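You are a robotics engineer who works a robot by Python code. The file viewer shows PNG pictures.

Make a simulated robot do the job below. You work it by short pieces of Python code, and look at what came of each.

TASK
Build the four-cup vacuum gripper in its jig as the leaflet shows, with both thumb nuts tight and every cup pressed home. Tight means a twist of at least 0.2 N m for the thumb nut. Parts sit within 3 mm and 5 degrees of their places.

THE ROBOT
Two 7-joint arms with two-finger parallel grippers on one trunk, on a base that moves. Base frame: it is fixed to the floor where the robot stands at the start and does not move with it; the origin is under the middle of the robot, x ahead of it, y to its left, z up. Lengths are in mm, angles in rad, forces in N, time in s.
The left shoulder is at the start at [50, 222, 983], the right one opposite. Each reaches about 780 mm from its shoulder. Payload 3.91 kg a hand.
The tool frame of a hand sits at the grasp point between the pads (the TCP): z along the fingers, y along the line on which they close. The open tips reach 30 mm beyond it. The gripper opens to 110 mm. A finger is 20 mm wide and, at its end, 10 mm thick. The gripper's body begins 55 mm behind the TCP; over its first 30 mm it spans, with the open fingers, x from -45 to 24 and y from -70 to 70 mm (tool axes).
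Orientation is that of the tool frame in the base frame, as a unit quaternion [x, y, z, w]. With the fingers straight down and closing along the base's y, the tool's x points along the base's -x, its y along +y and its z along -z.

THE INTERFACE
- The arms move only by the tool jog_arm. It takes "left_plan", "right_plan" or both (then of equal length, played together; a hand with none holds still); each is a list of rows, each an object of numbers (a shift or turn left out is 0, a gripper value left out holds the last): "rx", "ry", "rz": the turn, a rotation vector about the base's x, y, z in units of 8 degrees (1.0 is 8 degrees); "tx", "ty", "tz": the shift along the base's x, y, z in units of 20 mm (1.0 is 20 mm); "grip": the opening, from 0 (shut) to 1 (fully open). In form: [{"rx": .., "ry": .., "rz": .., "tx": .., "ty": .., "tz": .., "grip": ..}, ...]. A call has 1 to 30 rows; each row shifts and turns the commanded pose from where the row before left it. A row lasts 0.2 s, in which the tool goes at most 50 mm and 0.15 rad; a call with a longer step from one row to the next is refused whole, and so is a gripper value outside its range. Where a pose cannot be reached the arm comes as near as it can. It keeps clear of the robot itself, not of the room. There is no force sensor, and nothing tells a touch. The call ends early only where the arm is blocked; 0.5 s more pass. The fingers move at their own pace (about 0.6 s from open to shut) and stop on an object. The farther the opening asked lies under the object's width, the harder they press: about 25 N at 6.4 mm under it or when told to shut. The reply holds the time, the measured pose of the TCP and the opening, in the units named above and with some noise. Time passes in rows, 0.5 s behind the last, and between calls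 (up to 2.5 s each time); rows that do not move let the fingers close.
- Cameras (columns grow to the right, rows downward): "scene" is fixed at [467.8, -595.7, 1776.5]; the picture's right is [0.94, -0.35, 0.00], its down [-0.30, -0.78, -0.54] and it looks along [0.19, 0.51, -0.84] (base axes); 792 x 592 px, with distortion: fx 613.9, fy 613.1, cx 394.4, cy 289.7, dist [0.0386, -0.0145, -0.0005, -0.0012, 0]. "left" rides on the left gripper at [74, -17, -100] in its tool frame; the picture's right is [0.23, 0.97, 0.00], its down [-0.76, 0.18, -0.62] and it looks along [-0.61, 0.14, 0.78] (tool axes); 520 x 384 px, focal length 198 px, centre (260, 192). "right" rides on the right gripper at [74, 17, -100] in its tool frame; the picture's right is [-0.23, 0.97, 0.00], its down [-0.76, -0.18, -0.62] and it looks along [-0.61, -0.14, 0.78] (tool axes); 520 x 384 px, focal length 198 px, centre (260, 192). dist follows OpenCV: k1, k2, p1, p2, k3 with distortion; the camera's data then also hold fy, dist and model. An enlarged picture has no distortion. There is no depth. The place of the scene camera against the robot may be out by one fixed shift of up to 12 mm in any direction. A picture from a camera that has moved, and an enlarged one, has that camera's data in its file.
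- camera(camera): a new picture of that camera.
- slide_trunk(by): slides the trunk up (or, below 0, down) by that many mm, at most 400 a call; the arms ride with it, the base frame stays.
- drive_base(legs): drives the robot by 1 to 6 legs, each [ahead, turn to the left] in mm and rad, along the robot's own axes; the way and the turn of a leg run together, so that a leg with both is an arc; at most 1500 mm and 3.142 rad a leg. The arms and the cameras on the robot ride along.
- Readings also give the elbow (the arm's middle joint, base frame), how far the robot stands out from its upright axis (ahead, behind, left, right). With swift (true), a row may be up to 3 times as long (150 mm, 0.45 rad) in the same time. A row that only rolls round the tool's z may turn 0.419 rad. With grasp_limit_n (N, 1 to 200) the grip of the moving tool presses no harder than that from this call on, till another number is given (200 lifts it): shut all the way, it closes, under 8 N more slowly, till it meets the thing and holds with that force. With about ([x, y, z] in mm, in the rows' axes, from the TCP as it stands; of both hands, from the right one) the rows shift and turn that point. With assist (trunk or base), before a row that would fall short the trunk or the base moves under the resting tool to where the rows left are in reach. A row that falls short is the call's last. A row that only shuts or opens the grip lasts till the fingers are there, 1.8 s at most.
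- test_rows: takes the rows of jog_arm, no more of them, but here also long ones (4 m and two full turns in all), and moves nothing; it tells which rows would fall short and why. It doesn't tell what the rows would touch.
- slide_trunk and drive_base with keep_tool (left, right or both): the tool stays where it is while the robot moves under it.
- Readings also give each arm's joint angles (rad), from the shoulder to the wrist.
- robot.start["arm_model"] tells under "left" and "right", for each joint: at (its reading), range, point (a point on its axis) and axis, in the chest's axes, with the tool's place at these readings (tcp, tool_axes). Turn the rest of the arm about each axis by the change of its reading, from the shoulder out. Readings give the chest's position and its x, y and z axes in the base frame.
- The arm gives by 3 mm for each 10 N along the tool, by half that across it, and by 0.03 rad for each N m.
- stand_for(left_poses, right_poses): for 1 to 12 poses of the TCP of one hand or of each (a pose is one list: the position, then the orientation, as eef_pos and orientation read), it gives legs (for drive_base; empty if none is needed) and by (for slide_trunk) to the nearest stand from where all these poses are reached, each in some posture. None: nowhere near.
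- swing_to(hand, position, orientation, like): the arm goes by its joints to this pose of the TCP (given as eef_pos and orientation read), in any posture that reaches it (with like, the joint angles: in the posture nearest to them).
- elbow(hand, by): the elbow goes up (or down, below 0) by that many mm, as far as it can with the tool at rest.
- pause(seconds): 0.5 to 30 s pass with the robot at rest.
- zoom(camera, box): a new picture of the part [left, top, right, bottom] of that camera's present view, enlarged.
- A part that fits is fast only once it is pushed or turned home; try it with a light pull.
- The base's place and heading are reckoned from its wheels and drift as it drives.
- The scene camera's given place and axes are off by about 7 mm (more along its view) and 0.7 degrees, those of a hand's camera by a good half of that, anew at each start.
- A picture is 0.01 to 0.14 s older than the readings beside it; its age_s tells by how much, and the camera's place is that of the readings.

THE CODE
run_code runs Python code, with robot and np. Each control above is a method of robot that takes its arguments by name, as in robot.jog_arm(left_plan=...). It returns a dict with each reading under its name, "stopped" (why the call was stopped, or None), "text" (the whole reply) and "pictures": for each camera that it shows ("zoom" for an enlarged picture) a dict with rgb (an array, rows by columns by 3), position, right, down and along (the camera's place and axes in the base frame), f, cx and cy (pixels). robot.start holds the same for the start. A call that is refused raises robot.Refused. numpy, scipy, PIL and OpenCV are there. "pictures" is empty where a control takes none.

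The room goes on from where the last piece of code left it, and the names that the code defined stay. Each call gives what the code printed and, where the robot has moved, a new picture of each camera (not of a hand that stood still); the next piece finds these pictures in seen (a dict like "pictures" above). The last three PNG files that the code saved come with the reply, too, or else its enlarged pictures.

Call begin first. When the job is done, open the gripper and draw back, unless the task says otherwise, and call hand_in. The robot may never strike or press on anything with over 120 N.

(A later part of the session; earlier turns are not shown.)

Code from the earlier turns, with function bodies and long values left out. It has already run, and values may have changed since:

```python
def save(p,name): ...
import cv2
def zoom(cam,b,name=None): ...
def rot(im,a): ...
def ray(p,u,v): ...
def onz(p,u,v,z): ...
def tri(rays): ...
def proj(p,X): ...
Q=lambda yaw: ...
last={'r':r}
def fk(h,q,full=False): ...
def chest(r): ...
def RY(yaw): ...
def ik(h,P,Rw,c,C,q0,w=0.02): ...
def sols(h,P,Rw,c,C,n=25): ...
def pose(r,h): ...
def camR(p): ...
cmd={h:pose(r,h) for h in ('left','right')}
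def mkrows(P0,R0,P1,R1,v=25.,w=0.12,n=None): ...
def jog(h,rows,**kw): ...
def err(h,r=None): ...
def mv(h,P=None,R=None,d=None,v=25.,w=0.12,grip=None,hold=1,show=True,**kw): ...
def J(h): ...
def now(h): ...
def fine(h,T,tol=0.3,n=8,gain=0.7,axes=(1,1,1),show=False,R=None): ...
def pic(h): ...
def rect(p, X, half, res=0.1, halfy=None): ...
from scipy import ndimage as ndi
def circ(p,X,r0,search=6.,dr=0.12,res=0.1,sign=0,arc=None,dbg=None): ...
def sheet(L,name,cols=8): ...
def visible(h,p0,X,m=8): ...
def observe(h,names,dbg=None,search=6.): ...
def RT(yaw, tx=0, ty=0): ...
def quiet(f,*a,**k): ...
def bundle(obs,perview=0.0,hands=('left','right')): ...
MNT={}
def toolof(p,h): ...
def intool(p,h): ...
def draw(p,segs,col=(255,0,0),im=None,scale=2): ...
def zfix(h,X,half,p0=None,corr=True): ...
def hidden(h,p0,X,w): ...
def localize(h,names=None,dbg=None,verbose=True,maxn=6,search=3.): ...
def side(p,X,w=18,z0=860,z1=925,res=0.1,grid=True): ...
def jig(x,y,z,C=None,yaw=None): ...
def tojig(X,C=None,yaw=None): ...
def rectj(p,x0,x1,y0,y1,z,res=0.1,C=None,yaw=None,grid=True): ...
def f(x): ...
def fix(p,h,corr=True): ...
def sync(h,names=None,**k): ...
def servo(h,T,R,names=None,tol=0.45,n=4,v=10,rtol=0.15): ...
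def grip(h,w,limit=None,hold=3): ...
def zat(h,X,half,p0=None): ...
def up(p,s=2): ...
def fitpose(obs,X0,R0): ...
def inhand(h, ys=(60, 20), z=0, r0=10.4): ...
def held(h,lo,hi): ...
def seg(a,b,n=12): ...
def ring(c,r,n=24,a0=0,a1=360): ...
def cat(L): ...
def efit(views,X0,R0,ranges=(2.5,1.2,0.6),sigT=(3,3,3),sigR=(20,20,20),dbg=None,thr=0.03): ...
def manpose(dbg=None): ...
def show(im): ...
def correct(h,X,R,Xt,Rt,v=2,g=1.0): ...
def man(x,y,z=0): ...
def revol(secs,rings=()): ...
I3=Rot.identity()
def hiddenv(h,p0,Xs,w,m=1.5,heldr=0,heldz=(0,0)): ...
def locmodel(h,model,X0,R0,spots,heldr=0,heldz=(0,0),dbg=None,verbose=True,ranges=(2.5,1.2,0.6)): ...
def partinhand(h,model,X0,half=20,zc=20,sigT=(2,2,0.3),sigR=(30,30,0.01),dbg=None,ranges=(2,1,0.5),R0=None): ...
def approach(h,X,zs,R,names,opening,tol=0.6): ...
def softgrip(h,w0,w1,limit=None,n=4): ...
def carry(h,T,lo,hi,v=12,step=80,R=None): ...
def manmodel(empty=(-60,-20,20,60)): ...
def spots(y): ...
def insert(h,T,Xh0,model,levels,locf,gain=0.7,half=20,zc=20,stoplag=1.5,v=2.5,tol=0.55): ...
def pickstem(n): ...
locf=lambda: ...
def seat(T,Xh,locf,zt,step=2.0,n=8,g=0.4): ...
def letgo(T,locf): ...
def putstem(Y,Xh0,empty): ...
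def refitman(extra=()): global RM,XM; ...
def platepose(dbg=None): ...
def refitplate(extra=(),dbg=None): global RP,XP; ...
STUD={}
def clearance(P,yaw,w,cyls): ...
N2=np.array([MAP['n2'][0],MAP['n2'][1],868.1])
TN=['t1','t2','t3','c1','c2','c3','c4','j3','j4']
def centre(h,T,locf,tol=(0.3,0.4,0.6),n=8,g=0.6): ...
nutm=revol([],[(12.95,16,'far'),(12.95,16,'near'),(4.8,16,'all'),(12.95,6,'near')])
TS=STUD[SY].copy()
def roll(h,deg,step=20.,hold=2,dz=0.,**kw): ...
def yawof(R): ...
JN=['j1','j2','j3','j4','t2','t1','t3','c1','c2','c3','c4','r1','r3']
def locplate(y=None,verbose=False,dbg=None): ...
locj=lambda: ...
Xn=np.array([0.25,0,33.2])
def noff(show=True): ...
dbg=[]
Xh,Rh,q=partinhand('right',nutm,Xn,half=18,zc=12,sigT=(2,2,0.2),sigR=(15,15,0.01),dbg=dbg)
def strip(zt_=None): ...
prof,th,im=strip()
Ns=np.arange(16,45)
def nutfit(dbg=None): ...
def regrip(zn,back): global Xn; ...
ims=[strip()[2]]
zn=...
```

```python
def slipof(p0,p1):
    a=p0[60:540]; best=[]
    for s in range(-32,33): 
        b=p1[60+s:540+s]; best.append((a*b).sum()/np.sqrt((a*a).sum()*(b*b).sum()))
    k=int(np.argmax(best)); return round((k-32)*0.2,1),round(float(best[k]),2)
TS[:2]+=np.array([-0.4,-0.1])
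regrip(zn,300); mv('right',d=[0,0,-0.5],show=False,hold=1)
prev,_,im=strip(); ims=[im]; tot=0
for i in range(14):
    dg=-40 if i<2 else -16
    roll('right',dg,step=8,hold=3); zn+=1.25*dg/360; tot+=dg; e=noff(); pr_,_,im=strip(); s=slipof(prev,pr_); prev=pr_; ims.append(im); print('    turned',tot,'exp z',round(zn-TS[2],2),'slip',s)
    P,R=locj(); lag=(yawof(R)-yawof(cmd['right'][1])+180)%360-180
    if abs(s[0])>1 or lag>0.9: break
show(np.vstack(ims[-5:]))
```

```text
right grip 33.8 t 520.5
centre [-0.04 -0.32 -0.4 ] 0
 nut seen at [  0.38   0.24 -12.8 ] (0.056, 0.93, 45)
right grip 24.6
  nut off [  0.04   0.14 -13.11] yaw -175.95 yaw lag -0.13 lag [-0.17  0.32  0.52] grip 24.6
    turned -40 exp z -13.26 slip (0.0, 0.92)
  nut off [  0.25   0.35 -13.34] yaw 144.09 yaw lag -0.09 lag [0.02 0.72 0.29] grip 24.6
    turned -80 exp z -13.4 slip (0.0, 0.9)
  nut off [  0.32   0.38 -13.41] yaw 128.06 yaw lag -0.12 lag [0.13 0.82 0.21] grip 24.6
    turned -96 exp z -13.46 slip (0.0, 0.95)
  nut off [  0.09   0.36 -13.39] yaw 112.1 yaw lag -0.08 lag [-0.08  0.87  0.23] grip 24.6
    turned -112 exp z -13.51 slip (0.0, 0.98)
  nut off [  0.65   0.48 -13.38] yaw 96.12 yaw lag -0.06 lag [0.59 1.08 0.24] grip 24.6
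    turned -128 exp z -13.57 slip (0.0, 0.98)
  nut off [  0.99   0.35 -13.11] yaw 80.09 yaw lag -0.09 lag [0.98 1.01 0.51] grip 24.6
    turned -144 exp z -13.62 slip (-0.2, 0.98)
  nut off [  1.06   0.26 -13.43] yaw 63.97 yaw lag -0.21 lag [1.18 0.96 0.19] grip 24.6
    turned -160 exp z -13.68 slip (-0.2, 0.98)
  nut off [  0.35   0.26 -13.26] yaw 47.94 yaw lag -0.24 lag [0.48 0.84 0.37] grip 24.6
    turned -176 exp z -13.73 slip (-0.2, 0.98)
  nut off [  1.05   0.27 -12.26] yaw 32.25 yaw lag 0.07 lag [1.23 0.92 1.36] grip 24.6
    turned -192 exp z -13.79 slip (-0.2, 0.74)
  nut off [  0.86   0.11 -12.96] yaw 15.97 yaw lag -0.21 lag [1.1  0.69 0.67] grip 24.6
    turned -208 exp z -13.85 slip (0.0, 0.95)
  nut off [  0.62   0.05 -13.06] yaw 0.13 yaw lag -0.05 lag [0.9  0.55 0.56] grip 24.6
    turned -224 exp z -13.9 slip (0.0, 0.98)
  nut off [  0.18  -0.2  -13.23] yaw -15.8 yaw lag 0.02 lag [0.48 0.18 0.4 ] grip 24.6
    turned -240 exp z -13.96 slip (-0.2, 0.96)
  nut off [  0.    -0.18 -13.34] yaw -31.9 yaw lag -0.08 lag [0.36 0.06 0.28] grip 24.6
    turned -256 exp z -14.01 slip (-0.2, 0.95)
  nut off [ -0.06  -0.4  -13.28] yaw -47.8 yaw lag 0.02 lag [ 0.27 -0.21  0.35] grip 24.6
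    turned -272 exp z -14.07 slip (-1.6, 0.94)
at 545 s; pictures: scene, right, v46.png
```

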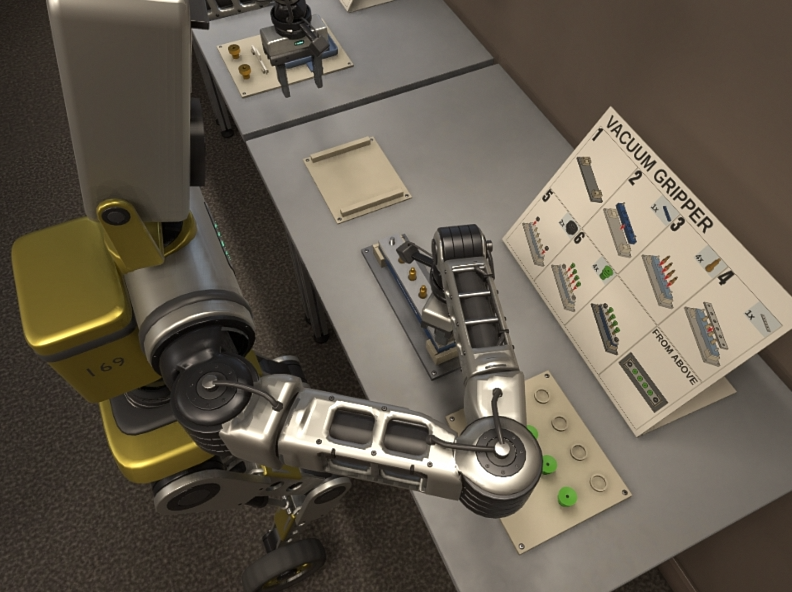

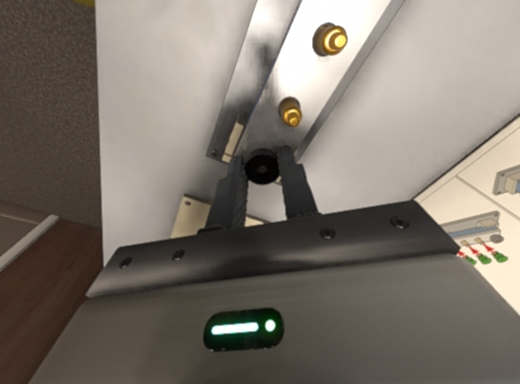

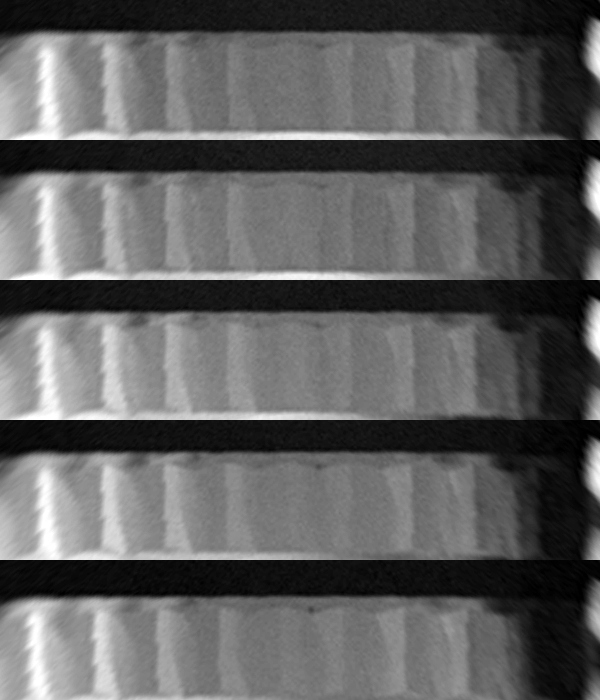

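```python
a_=up(zfix('right',TS+[0,0,-2],22))
zn=TS[2]-13.9
regrip(zn,142)
def probe(steps):
    prev,_,im=strip(); ims=[im]; tot=0; sl=0
    for dg in steps:
        roll('right',dg,step=4,hold=3); tot+=dg; pr_,_,im=strip(); s=slipof(prev,pr_); prev=pr_; ims.append(im); sl+=s[0]
        P,R=locj(); lag=(yawof(R)-yawof(cmd['right'][1])+180)%360-180
        print('turned',tot,'slip',s,'sum',round(sl,1),'yaw lag',round(lag,2),'lag',P-cmd['right'][0],'j7',J('right')[6],'grip',last['r']['right_grip_width'])
    return ims
ims=probe([-3]*6)
show(np.hstack([a_,up(zfix('right',TS+[0,0,-2],22))])); show(np.vstack(ims))
```

```text
right grip 33.7 t 546.0
centre [ 0.22  0.55 -0.12] 2
 nut seen at [ -0.15   0.06 -13.98] (0.074, 0.82, 44)
right grip 24.9
turned -3 slip (-2.4, 0.98) sum -2.4 yaw lag 0.18 lag [-0.02 -0.02 -0.02] j7 -0.25 grip 25.0
turned -6 slip (-2.8, 0.97) sum -5.2 yaw lag 0.39 lag [ 0.09  0.07 -0.04] j7 -0.201 grip 25.0
turned -9 slip (-3.0, 0.95) sum -8.2 yaw lag 0.17 lag [ 0.03  0.19 -0.19] j7 -0.145 grip 25.0
turned -12 slip (-2.8, 0.98) sum -11.0 yaw lag 0.29 lag [ 0.1  -0.09 -0.07] j7 -0.094 grip 25.0
turned -15 slip (-3.2, 0.97) sum -14.2 yaw lag 0.17 lag [ 0.19  0.01 -0.05] j7 -0.038 grip 24.8
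turned -18 slip (-3.2, 0.98) sum -17.4 yaw lag 0.07 lag [ 0.13 -0.   -0.18] j7 0.014 grip 24.6
at 557 s; pictures: scene, right, v47.png, v48.png
```

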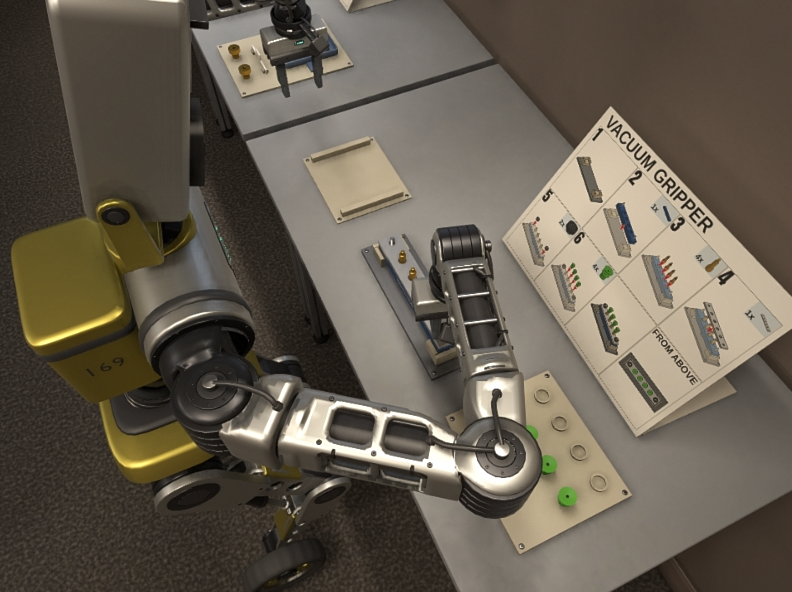

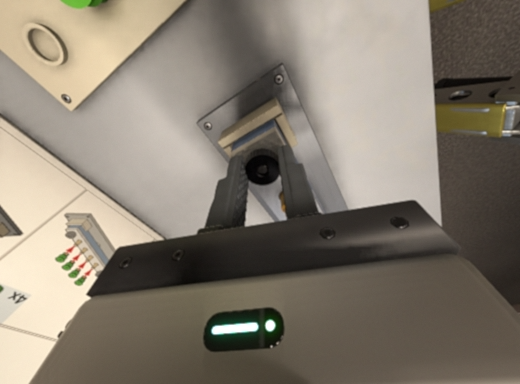

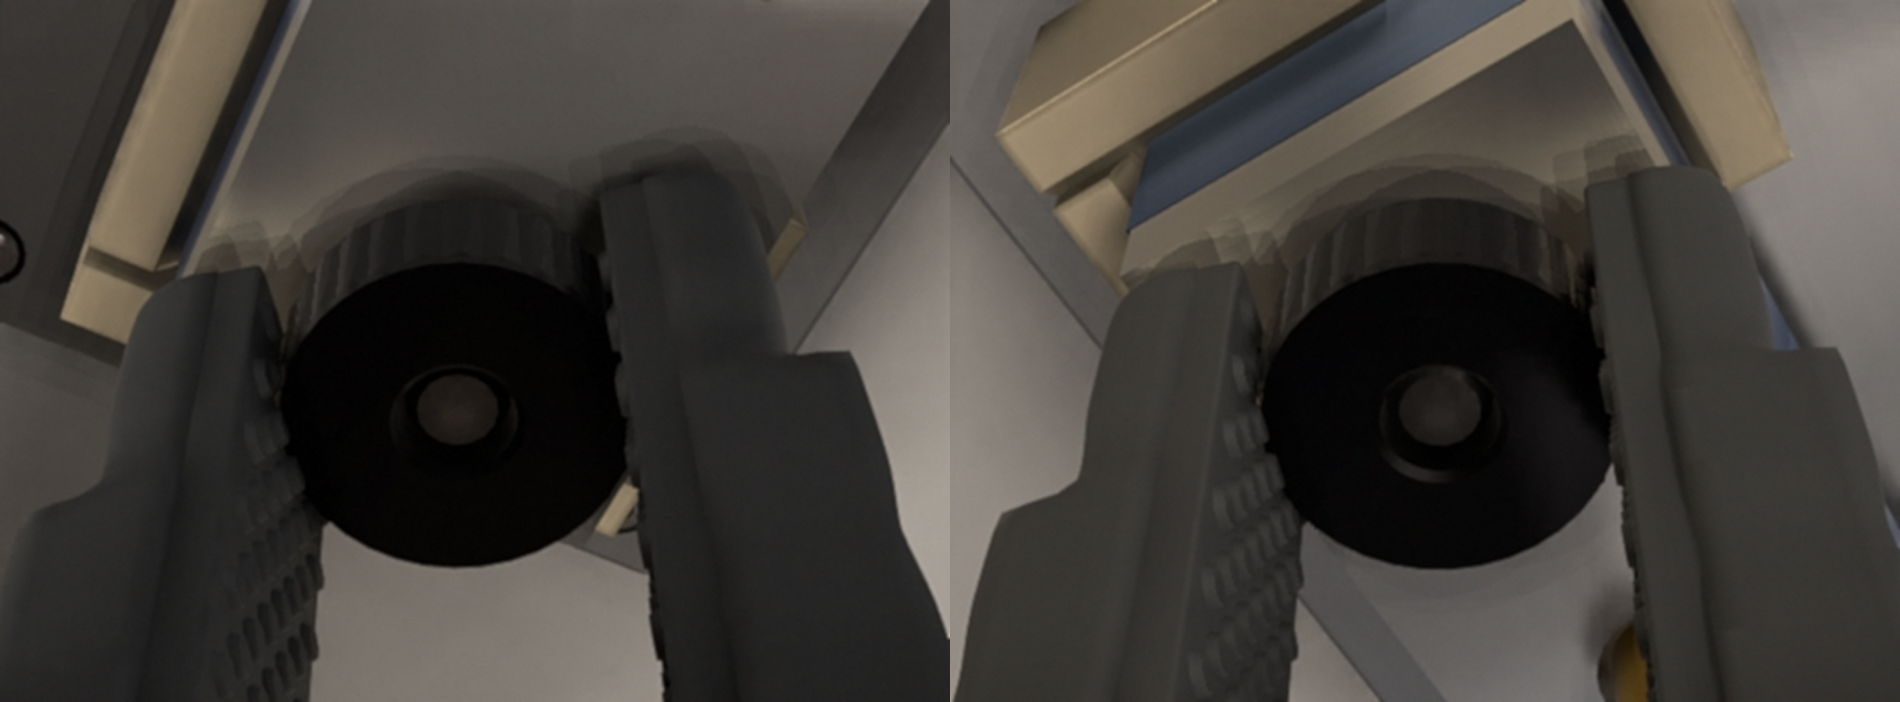

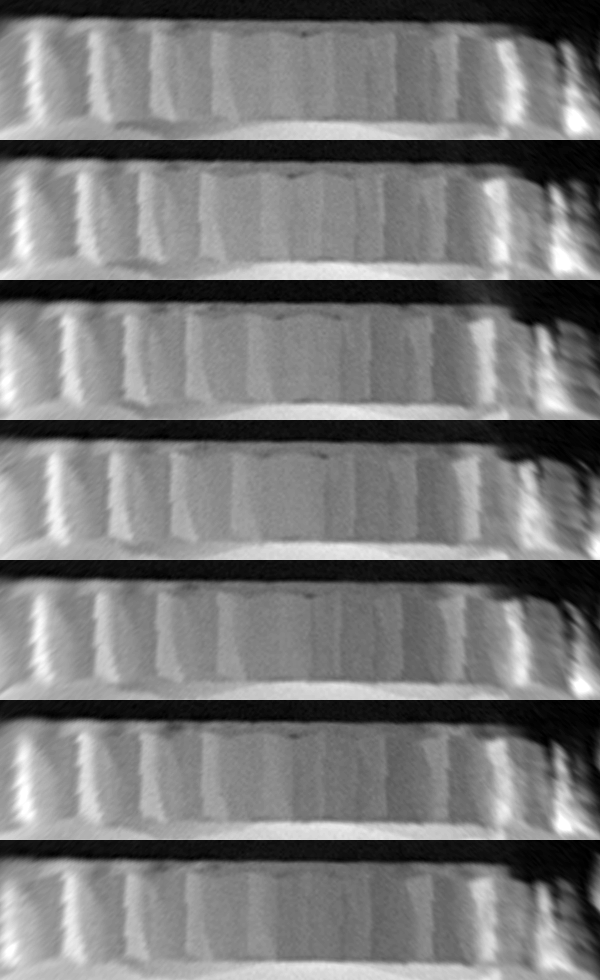

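```python
def yw():
    P,R=locj(); return (yawof(R)-yawof(cmd['right'][1])+180)%360-180
for k in range(4):
    roll('right',-7,step=3.5,hold=2); a=yw(); ja=J('right')[6]; w=last['r']['right_grip_width']
    last['r']=robot.pause(seconds=1.0); b=yw()
    grip('right',32,hold=2); c_=yw(); jc=J('right')[6]
    print('loaded',round(a,3),'after 1 s',round(b,3),'open',round(c_,3),'spring-back deg',round(a-c_,3),'-> N m',round(np.radians(a-c_)/0.03,2),'j7',ja,jc,'w',w)
    softgrip('right',30,22,n=2)
```

```text
right grip 31.6 t 559.6
loaded 0.36 after 1 s 0.213 open 0.197 spring-back deg 0.163 -> N m 0.09 j7 0.131 0.134 w 24.5
right grip 24.4
right grip 31.6 t 564.4
loaded 0.515 after 1 s 0.286 open 0.259 spring-back deg 0.256 -> N m 0.15 j7 0.251 0.257 w 24.4
right grip 24.6
right grip 31.8 t 568.9
loaded 0.604 after 1 s 0.35 open -0.134 spring-back deg 0.738 -> N m 0.43 j7 0.374 0.386 w 24.7
right grip 24.7
right grip 31.6 t 573.6
loaded 0.733 after 1 s 0.458 open -0.079 spring-back deg 0.812 -> N m 0.47 j7 0.492 0.506 w 24.7
right grip 24.8
at 575 s; pictures: scene, right, 2603_zoom.png, 2604_zoom.png, 2605_zoom.png
```

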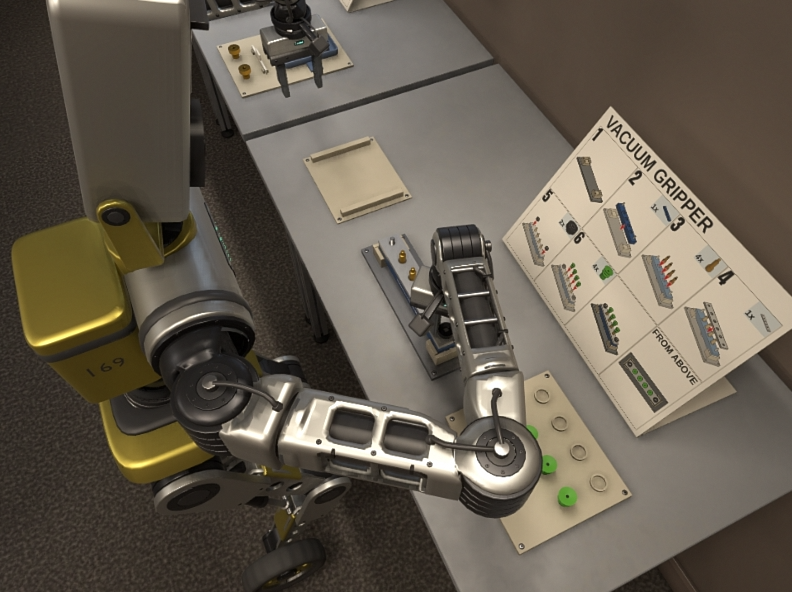

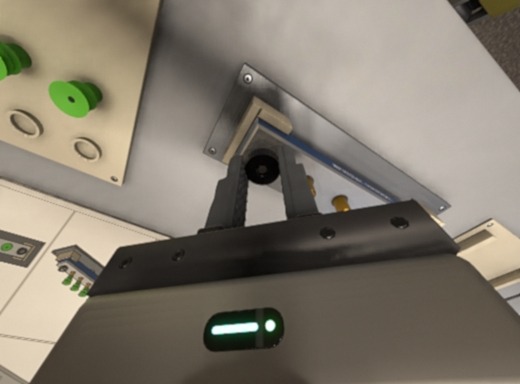

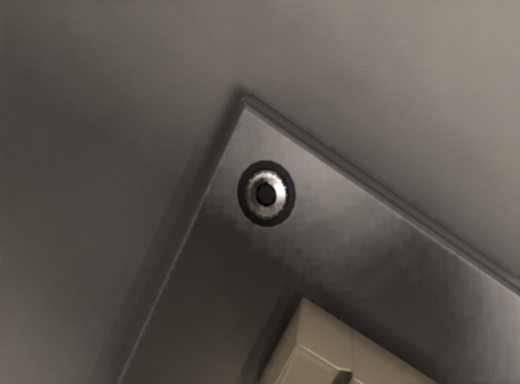

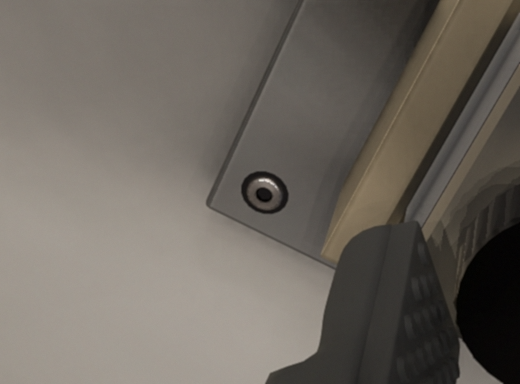

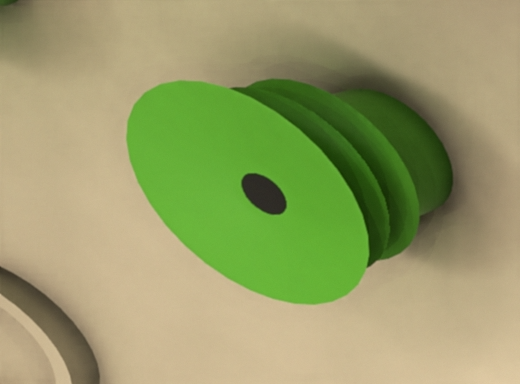

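```python
p0_,_,_=strip()
roll('right',-39,step=5,hold=2); print('lag',yw(),'slip mod 12',slipof(p0_,strip()[0]))
for k in range(4):
    p0_,_,_=strip(); roll('right',-4,step=4,hold=2); print('lag',round(yw(),2),'slip',slipof(p0_,strip()[0]))
grip('right',35,hold=1)
X,q,P,R=nutfit(); print('nut',tojig(X),q); cmd['right']=(P,R)
mv('right',d=[0,0,55],v=8)
mv('right',[N2[0],N2[1],1000],RY(34),v=30,grip=36)
show(zfix('scene',man(0,-90,12),30))
```

```text
lag 0.15477406991880116 slip mod 12 (-2.0, 0.86)
lag 0.31 slip (-3.0, 0.87)
lag 0.24 slip (-4.2, 0.94)
lag 0.27 slip (-4.0, 0.95)
lag 0.27 slip (-4.0, 0.88)
right grip 34.7 t 581.0
nut [  -0.41 -101.59  913.88] (0.033, 0.8, 44)
right at [ 712.2 -181.  1001.8] err [ 1.01 -0.86  0.03] [ 0.   -0.01 -0.01] grip 34.7 t 582.7
right at [ 722.  -416.  1000.1] err [1.5  0.23 0.1 ] [-0.33 -0.1   0.08] grip 35.9 t 584.8
at 585 s; pictures: scene, right, v49.png
```

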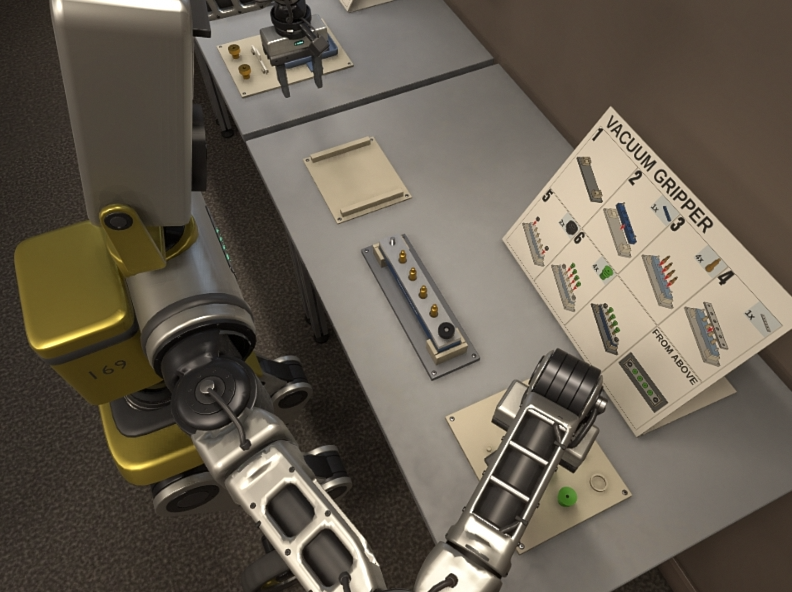

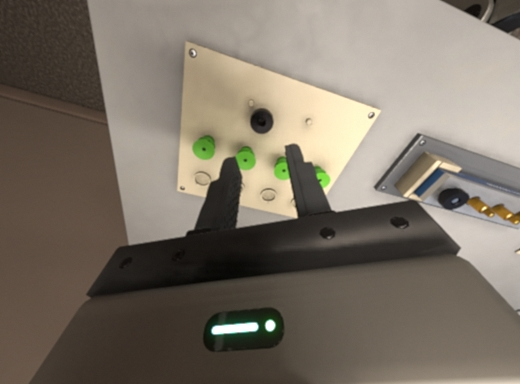

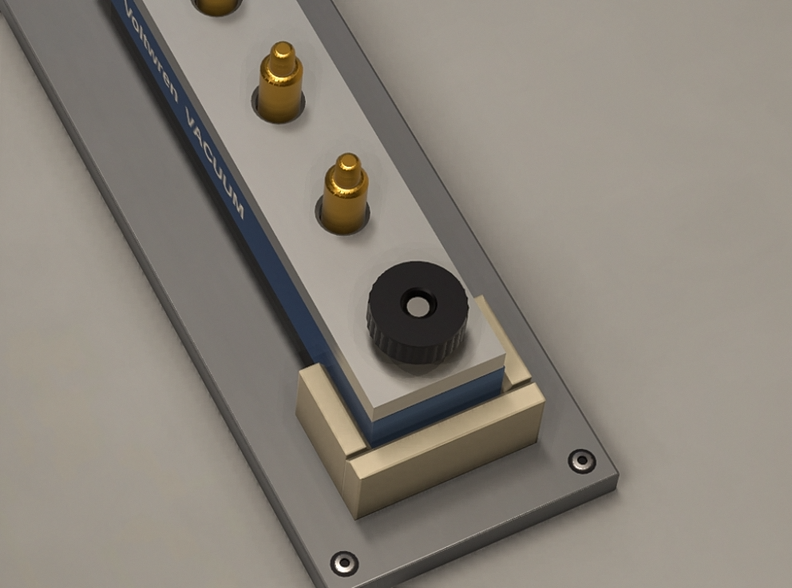

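```python
studm2=revol([(3.95,12,20,6)],[(2.9,22,'all')])
def findstud(y):
    X,R_,q=efit([(zfix('scene',man(0,y,18),20),studm2)],STUD[y],I3,sigT=(1,1,0.02),sigR=(0.1,0.1,0.01),ranges=(1.2,0.7,0.4)); print('stud',tojig(X),q); return X
STUD[102]=findstud(102)
P,R=approach('right',N2,[960,925,902],RY(34),TN,36,tol=1.0)
X,R_,q=efit([(zfix('right',N2+[0,0,12],18),nutm)],N2,I3,sigT=(1,1,0.05),sigR=(1,1,0.01),ranges=(1.5,0.8,0.5)); print(X-N2,q)
P,R=centre('right',N2+[0,0,32.6],lambda:localize('right',TN,verbose=False)[:2],tol=(0.45,0.45,0.6),n=6)
softgrip('right',32,22); held('right',23.5,27)
P,R,_=localize('right',TN); Xe=R.inv().apply(N2-P); print('expected',Xe)
mv('right',d=[0,0,12],v=3); mv('right',d=[0,0,80],v=12); held('right',23.5,27); dbg=[]
Xh,Rh,q=partinhand('right',nutm,Xe,half=18,zc=12,sigT=(2,2,0.2),sigR=(15,15,0.01),dbg=dbg); print(Xh,Rh.apply([0,0,1]),q); show(dbg[0])
```

```text
stud [  0.44 102.19 905.89] (0.034, 1.0, 26)
right approach [ 721.24 -416.41  902.71] err [ 0.74 -0.18  0.71] [ 0.2   0.18 -0.14]
[-0.02 -0.02  0.  ] (0.038, 0.84, 43)
centre [0.31 0.21 0.47] 3
right grip 24.6
right loc [ 720.13 -416.01  901.26] -cmd [-0.49 -0.15 -0.33] rot [-0.   -0.06  0.3 ] | read-cmd [-0.23 -1.25 -0.29] | corr [ 1.01  0.08 -0.47 -0.76 -0.39  0.51] ['t1', 't2', 'c4'] res 0.02
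expected [-0.17 -0.53 33.15]
right at [ 722.  -417.4  913.6] err [ 1.37 -1.55  0.01] [-0.02 -0.    0.43] grip 24.6 t 594.1
right at [ 721.3 -417.5  993.9] err [ 0.67 -1.65  0.31] [0.06 0.14 0.11] grip 24.6 t 595.9
[-0.1   0.01 33.17] [ 0.  0. -1.] (0.063, 0.91, 43)
at 596 s; pictures: scene, right, v50.png
```

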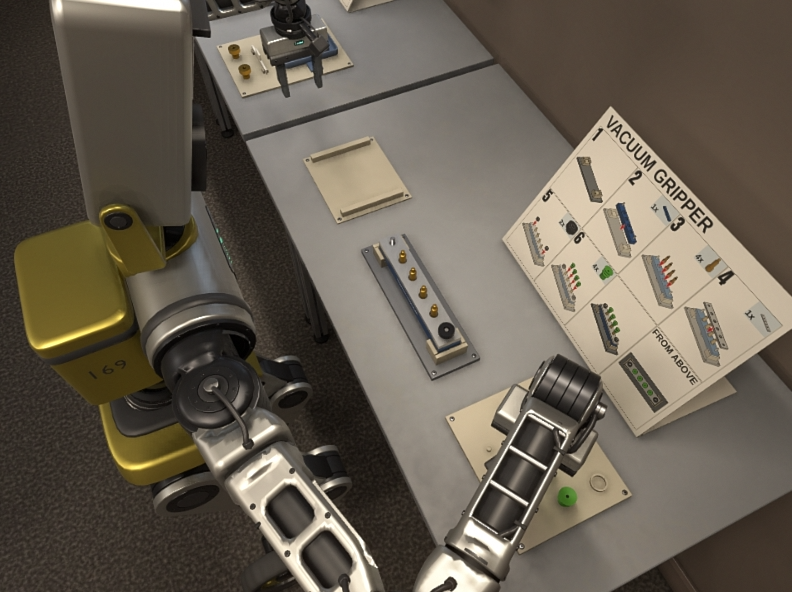

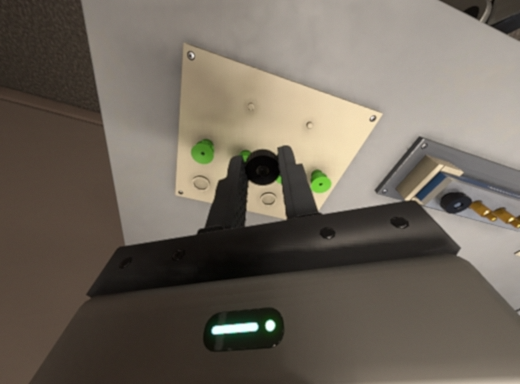

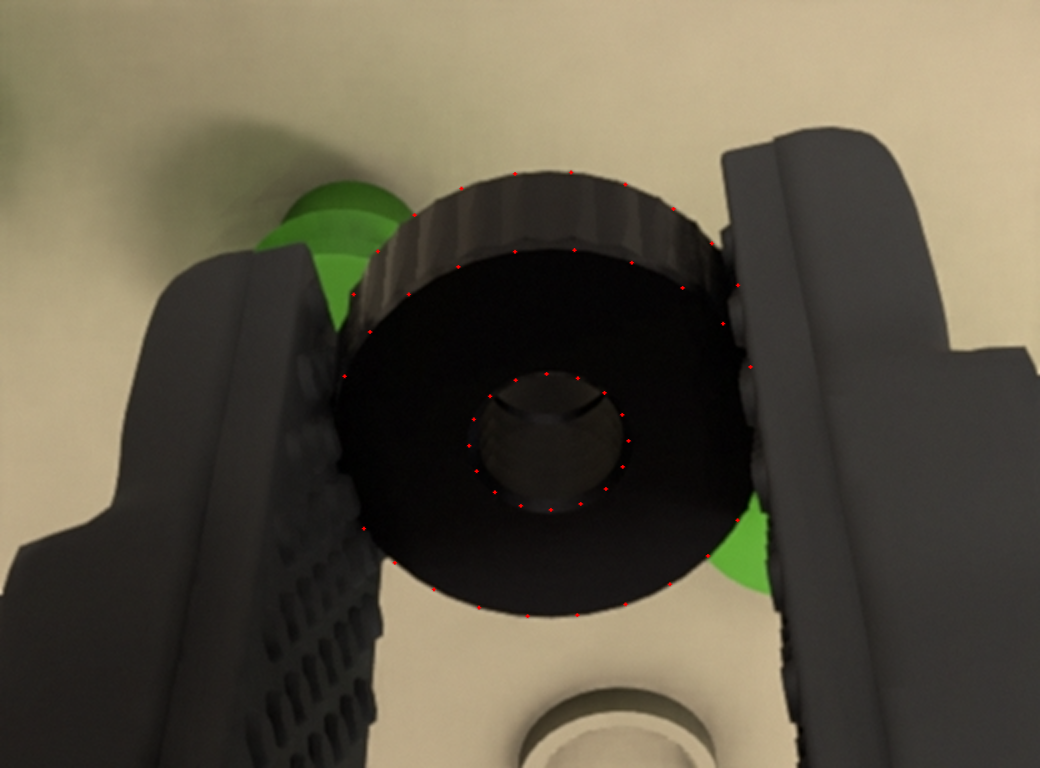

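```python
Xn=np.array([-0.12,0,33.15]); SY=102; TS=STUD[SY].copy(); TS[2]=927.9
carry('right',[TS[0],TS[1],992],23.5,27,v=12)
print(J('right'),last['r']['text'].split('right joints allow')[1][:60])
roll('right',200,step=15); print(J('right'))
mv('right',[TS[0],TS[1],966],v=8,hold=2); sync('right',JN)
mv('right',[TS[0],TS[1],965],RY(234),v=8,hold=2); localize('right',JN); e=noff()
```

```text
[ 1.65  0.06 -1.49  1.55  1.65 -1.66  0.97]  a turn about the tool's z of: [2.094, -3.84]
trunk travel l
[ 1.6   0.05 -1.43  1.55  1.59 -1.72 -2.51]
right at [699.4  22.8 966.7] err [ 1.78 -0.63  0.7 ] [-0.02 -0.22  0.14] grip 24.6 t 611.5
right loc [697.97  22.8  966.23] -cmd [ 0.36 -0.63  0.23] rot [-0.17 -0.1   0.24] | read-cmd [ 1.78 -0.63  0.7 ] | corr [-0.41 -0.82  0.53  0.59  0.56  0.95] ['j2', 'j1', 'r3'] res 0.06
right at [698.1  23.9 965.4] err [0.48 0.47 0.4 ] [-0.1  -0.05  0.  ] grip 24.6 t 612.2
right loc [697.26  23.55 964.9 ] -cmd [-0.36  0.11 -0.1 ] rot [-0.01  0.07  0.11] | read-cmd [0.48 0.47 0.4 ] | corr [0.48 0.03 0.75 0.53 0.13 0.95] ['j2', 'j1', 'r3'] res 0.02
  nut off [-0.47  0.01  3.85] yaw -125.89 yaw lag 0.11 lag [-0.36  0.12 -0.1 ] grip 24.6
at 612 s; pictures: scene, right, 2743_zoom.png, 2744_zoom.png, 2745_zoom.png
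```

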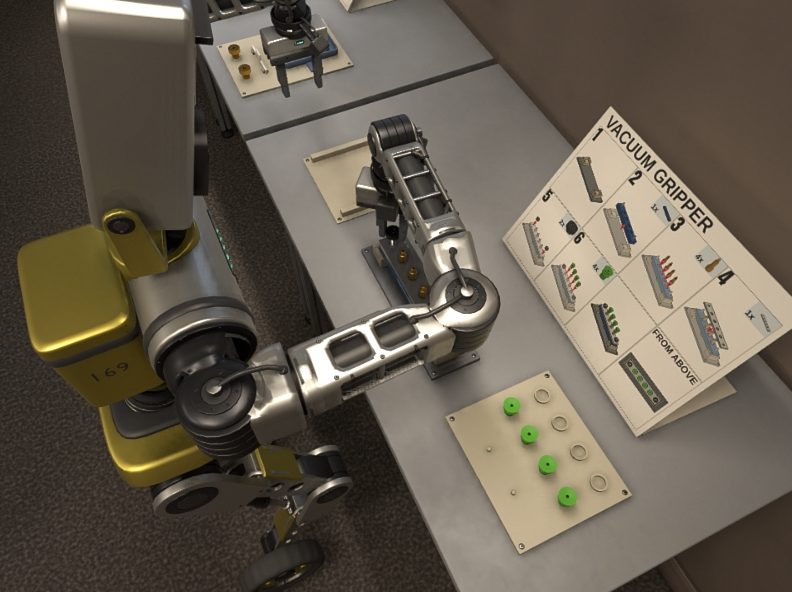

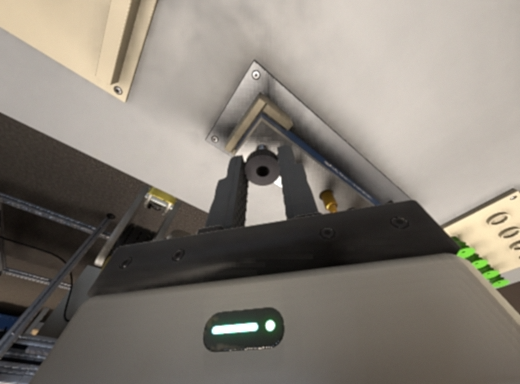

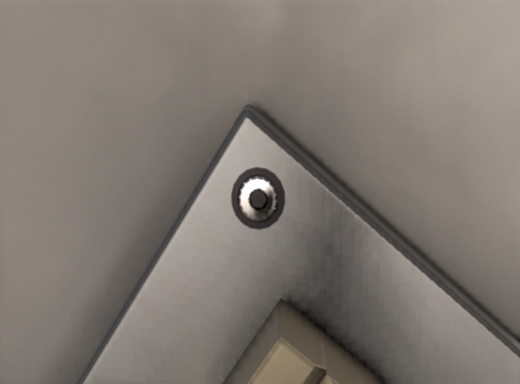

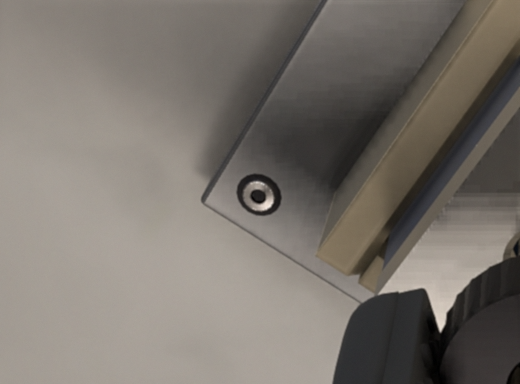

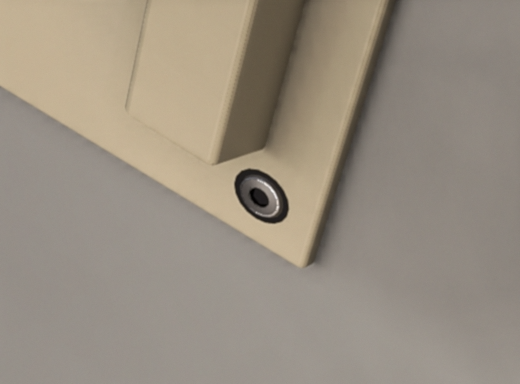

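```python
for i in range(5):
    mv('right',d=[-0.6*e[0],-0.6*e[1],0.8*(1.6-e[2])],v=3,hold=2,show=False); e=noff()
    if np.hypot(e[0],e[1])<0.5 and e[2]<2.6: break
for i in range(9):
    mv('right',d=[-0.4*e[0],-0.4*e[1],-2.2 if e[2]>-6.5 else -1.1],v=2,hold=2,show=False); e=noff()
    if e[2]-(cmd['right'][0][2]-Xn[2]-TS[2])>1.6: break
assert e[2]<-8
z0=e[2]
for dg in (-50,-60,-70,-50,-70):
    roll('right',dg,step=15); e=noff()
print(J('right'))
```

```text
nut off [1.23 0.37 1.87] yaw -125.93 yaw lag 0.07 lag [ 1.08  0.5  -0.28] grip 24.6
  nut off [-0.12  0.43  2.57] yaw -125.88 yaw lag 0.12 lag [0.36 0.78 0.64] grip 24.6
  nut off [-0.41 -0.29  0.37] yaw -125.89 yaw lag 0.11 lag [0.02 0.25 0.64] grip 24.6
  nut off [ 0.12  0.58 -2.23] yaw -125.89 yaw lag 0.11 lag [0.43 0.98 0.24] grip 24.6
  nut off [ 0.01  0.64 -3.28] yaw -125.9 yaw lag 0.1 lag [0.37 1.31 1.38] grip 24.6
  nut off [-0.22 -0.39 -6.26] yaw -125.94 yaw lag 0.06 lag [0.24 0.5  0.61] grip 24.6
  nut off [-0.34 -0.19 -8.94] yaw -125.88 yaw lag 0.12 lag [0.01 0.56 0.12] grip 24.6
  nut off [-0.34 -0.2  -8.95] yaw -125.9 yaw lag 0.1 lag [-0.14  0.47  1.22] grip 24.6
  nut off [-0.33 -0.2  -8.95] yaw -125.9 yaw lag 0.1 lag [-0.29  0.39  2.32] grip 24.6
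  nut off [-0.2   0.01 -9.16] yaw -175.59 yaw lag 0.41 lag [-0.21  0.53  2.1 ] grip 24.6
  nut off [ 0.09  0.04 -9.37] yaw 124.22 yaw lag 0.22 lag [0.04 0.56 1.9 ] grip 24.6
  nut off [ 0.09  0.03 -9.98] yaw 54.39 yaw lag 0.39 lag [0.04 0.58 1.29] grip 24.6
  nut off [-0.09 -0.01 -9.79] yaw 4.02 yaw lag 0.02 lag [-0.08  0.51  1.48] grip 24.6
  nut off [ -0.19   0.09 -10.17] yaw -66.08 yaw lag -0.08 lag [-0.2   0.53  1.09] grip 24.6
[ 1.44  0.05 -1.4   1.56  1.44 -1.73  2.71]
at 627 s; pictures: scene, right, 2811_zoom.png, 2814_zoom.png, 2815_zoom.png
```

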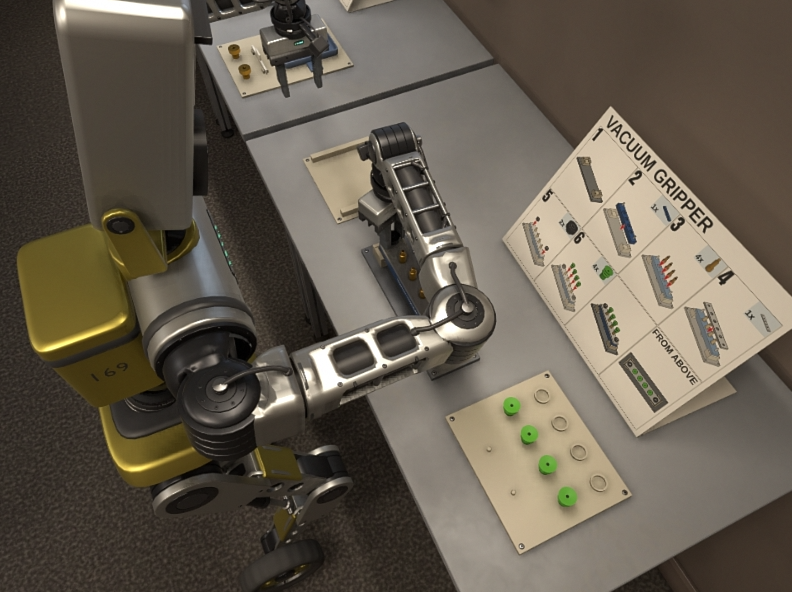

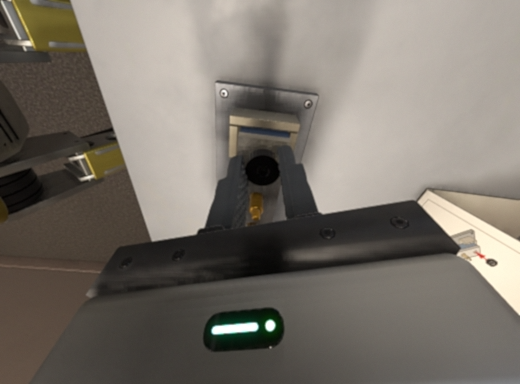

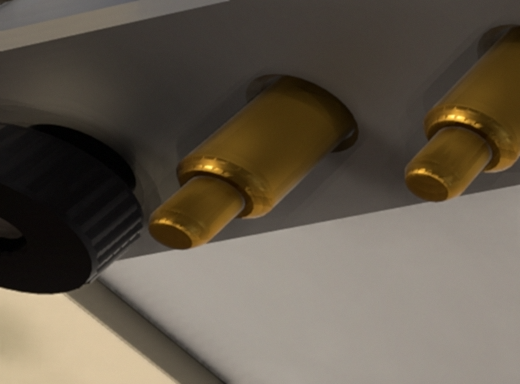

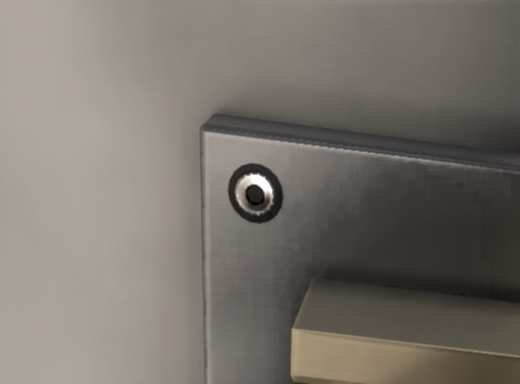

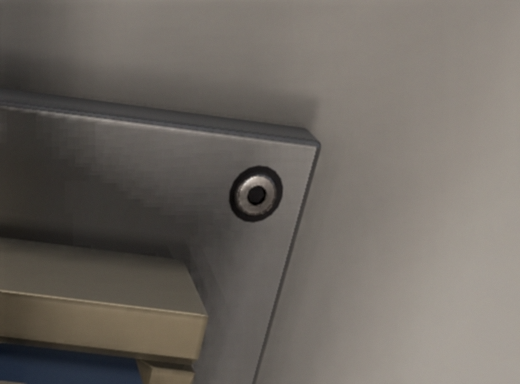

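```python
zn=TS[2]-8.95-1.25*300/360
for k in range(3):
    regrip(zn,300); mv('right',d=[0,0,-0.7],show=False,hold=1); p0_=strip()[0]
    for dg in (-110,-120,-70):
        roll('right',dg,step=15); zn+=1.25*dg/360; e=noff(); print('    expected z',round(zn-TS[2],2),'slip',slipof(p0_,strip()[0]))
    print(J('right'),last['r']['right_elbow'])
show(up(zfix('right',TS+[0,0,-2],22)))
```

```text
right grip 33.5 t 627.4
centre [0.27 0.05 0.26] 0
 nut seen at [ 0.24  0.31 -9.52] (0.044, 0.98, 44)
right grip 24.4
  nut off [ -0.13   0.54 -10.92] yaw 124.0 yaw lag -0.24 lag [-0.36  0.4  -0.23] grip 24.4
    expected z -10.37 slip (0.0, 0.94)
  nut off [  0.02  -0.01 -10.83] yaw 4.28 yaw lag 0.03 lag [-0.38  0.07 -0.14] grip 24.4
    expected z -10.79 slip (0.0, 0.85)
  nut off [ -0.05  -0.17 -11.46] yaw -65.96 yaw lag -0.21 lag [-0.23  0.03 -0.76] grip 24.4
    expected z -11.03 slip (0.0, 0.88)
[ 1.42  0.05 -1.39  1.56  1.43 -1.74  2.71] [677.0, -260.1, 1090.6]
right grip 33.3 t 639.7
centre [ 0.36 -0.03 -0.39] 0
 nut seen at [  0.21   0.27 -10.64] (0.042, 0.98, 43)
right grip 24.3
  nut off [  0.04   0.56 -11.85] yaw 124.07 yaw lag -0.07 lag [-0.19  0.39 -0.12] grip 24.3
    expected z -11.42 slip (0.2, 0.93)
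  nut off [  0.03  -0.01 -11.79] yaw 4.19 yaw lag 0.05 lag [-0.42  0.14 -0.05] grip 24.3
    expected z -11.83 slip (0.0, 0.84)
  nut off [ -0.1   -0.05 -12.2 ] yaw -65.97 yaw lag -0.11 lag [-0.42  0.35 -0.46] grip 24.3
    expected z -12.07 slip (0.0, 0.84)
[ 1.44  0.05 -1.4   1.56  1.44 -1.73  2.71] [679.1, -260.1, 1095.7]
right grip 33.5 t 652.1
centre [ 0.26 -0.24  0.5 ] 0
 nut seen at [  0.14   0.38 -11.41] (0.044, 0.95, 43)
right grip 24.7
  nut off [  0.02   0.53 -13.13] yaw 124.28 yaw lag -0.06 lag [-0.26  0.75 -0.36] grip 24.7
    expected z -12.46 slip (0.2, 0.97)
  nut off [  0.06   0.02 -13.12] yaw 4.33 yaw lag -0.01 lag [-0.07  0.3  -0.35] grip 24.7
    expected z -12.87 slip (0.0, 0.84)
  nut off [ -0.07  -0.16 -13.63] yaw -65.74 yaw lag -0.08 lag [-0.25  0.02 -0.86] grip 24.7
    expected z -13.12 slip (-0.2, 0.82)
[ 1.44  0.05 -1.4   1.56  1.44 -1.73  2.71] [678.4, -263.8, 1094.6]
at 664 s; pictures: scene, right, v51.png
```

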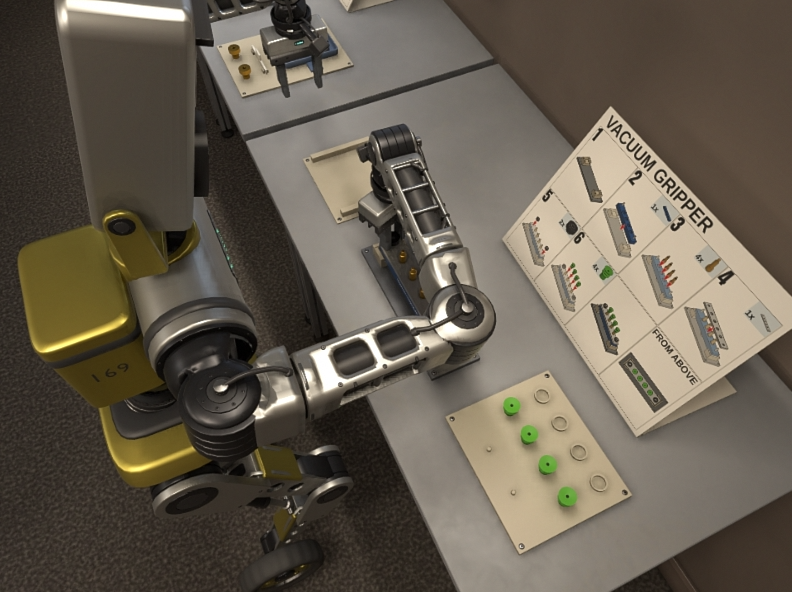

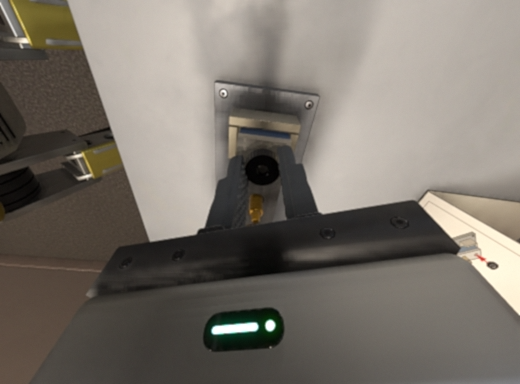

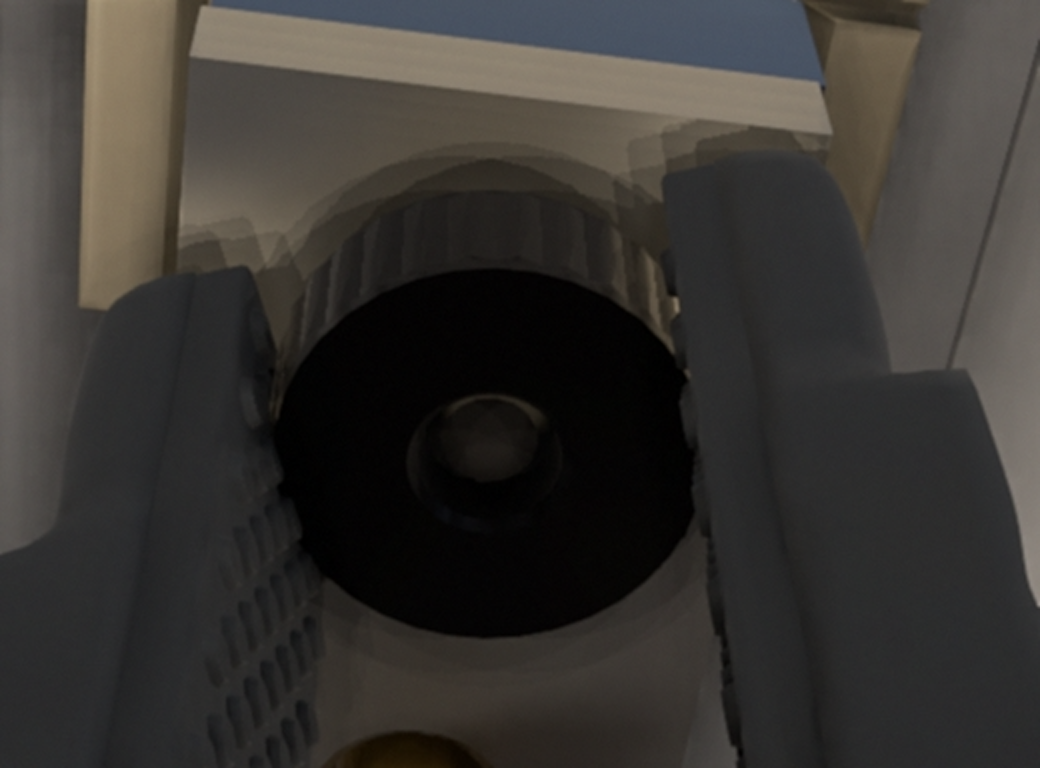

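```python
regrip(zn,300); mv('right',d=[0,0,-0.6],show=False,hold=1)
prev=strip()[0]
for dg in (-110,-100):
    roll('right',dg,step=15); e=noff(); pr_=strip()[0]; print('  slip',slipof(prev,pr_)); prev=pr_
ims=probe([-5]*18)
```

```text
right grip 33.5 t 664.4
centre [0.39 0.58 0.56] 4
 nut seen at [  0.2    0.34 -12.66] (0.042, 0.93, 43)
right grip 24.9
  nut off [  0.     0.54 -13.99] yaw 123.77 yaw lag -0.4 lag [-0.16 -0.39 -0.27] grip 24.9
  slip (0.0, 0.95)
  nut off [  0.19   0.07 -13.9 ] yaw 24.18 yaw lag 0.01 lag [-0.63 -0.59 -0.18] grip 24.9
  slip (-0.2, 0.94)
turned -5 slip (0.0, 1.0) sum 0.0 yaw lag -0.15 lag [-0.64 -0.52 -0.06] j7 1.234 grip 24.9
turned -10 slip (0.0, 1.0) sum 0.0 yaw lag -0.18 lag [-0.69 -0.58 -0.26] j7 1.319 grip 24.9
turned -15 slip (0.0, 1.0) sum 0.0 yaw lag -0.19 lag [-0.8  -0.55 -0.24] j7 1.407 grip 24.9
turned -20 slip (0.0, 1.0) sum 0.0 yaw lag -0.09 lag [-0.87 -0.53 -0.19] j7 1.492 grip 24.9
turned -25 slip (-0.2, 1.0) sum -0.2 yaw lag -0.15 lag [-0.68 -0.33 -0.42] j7 1.58 grip 24.9
turned -30 slip (0.0, 1.0) sum -0.2 yaw lag -0.35 lag [-0.67 -0.35 -0.43] j7 1.672 grip 24.9
turned -35 slip (0.0, 0.99) sum -0.2 yaw lag 0.2 lag [-0.74 -0.3  -0.47] j7 1.751 grip 24.9
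turned -40 slip (0.0, 0.99) sum -0.2 yaw lag 0.26 lag [-0.66 -0.31 -0.42] j7 1.836 grip 24.9
turned -45 slip (-0.4, 0.99) sum -0.6 yaw lag 0.09 lag [-0.8  -0.21 -0.47] j7 1.927 grip 24.9
turned -50 slip (-0.2, 0.99) sum -0.8 yaw lag 0.42 lag [-0.45 -0.28 -0.47] j7 2.007 grip 24.9
turned -55 slip (-0.4, 0.99) sum -1.2 yaw lag 0.24 lag [-0.54 -0.25 -0.56] j7 2.098 grip 24.9
turned -60 slip (-0.8, 0.99) sum -2.0 yaw lag 0.27 lag [-0.51 -0.37 -0.46] j7 2.183 grip 24.9
turned -65 slip (-0.2, 0.99) sum -2.2 yaw lag 0.31 lag [-0.49 -0.49 -0.61] j7 2.271 grip 24.9
turned -70 slip (-1.8, 0.95) sum -4.0 yaw lag 0.52 lag [-0.25 -0.41 -0.46] j7 2.349 grip 25.0
turned -75 slip (-5.4, 0.87) sum -9.4 yaw lag 0.2 lag [ 0.2  -1.19 -0.68] j7 2.447 grip 24.7
turned -80 slip (-5.4, 0.91) sum -14.8 yaw lag -0.19 lag [ 0.22 -1.21 -0.55] j7 2.539 grip 25.1
turned -85 slip (-4.0, 0.85) sum -18.8 yaw lag 0.11 lag [-0.35 -0.59 -0.55] j7 2.623 grip 25.1
turned -90 slip (-5.4, 0.96) sum -24.2 yaw lag 0.05 lag [-0.32 -0.64 -0.61] j7 2.712 grip 24.9
at 698 s; pictures: scene, 3109_zoom.png, 3111_zoom.png, 3112_zoom.png
```

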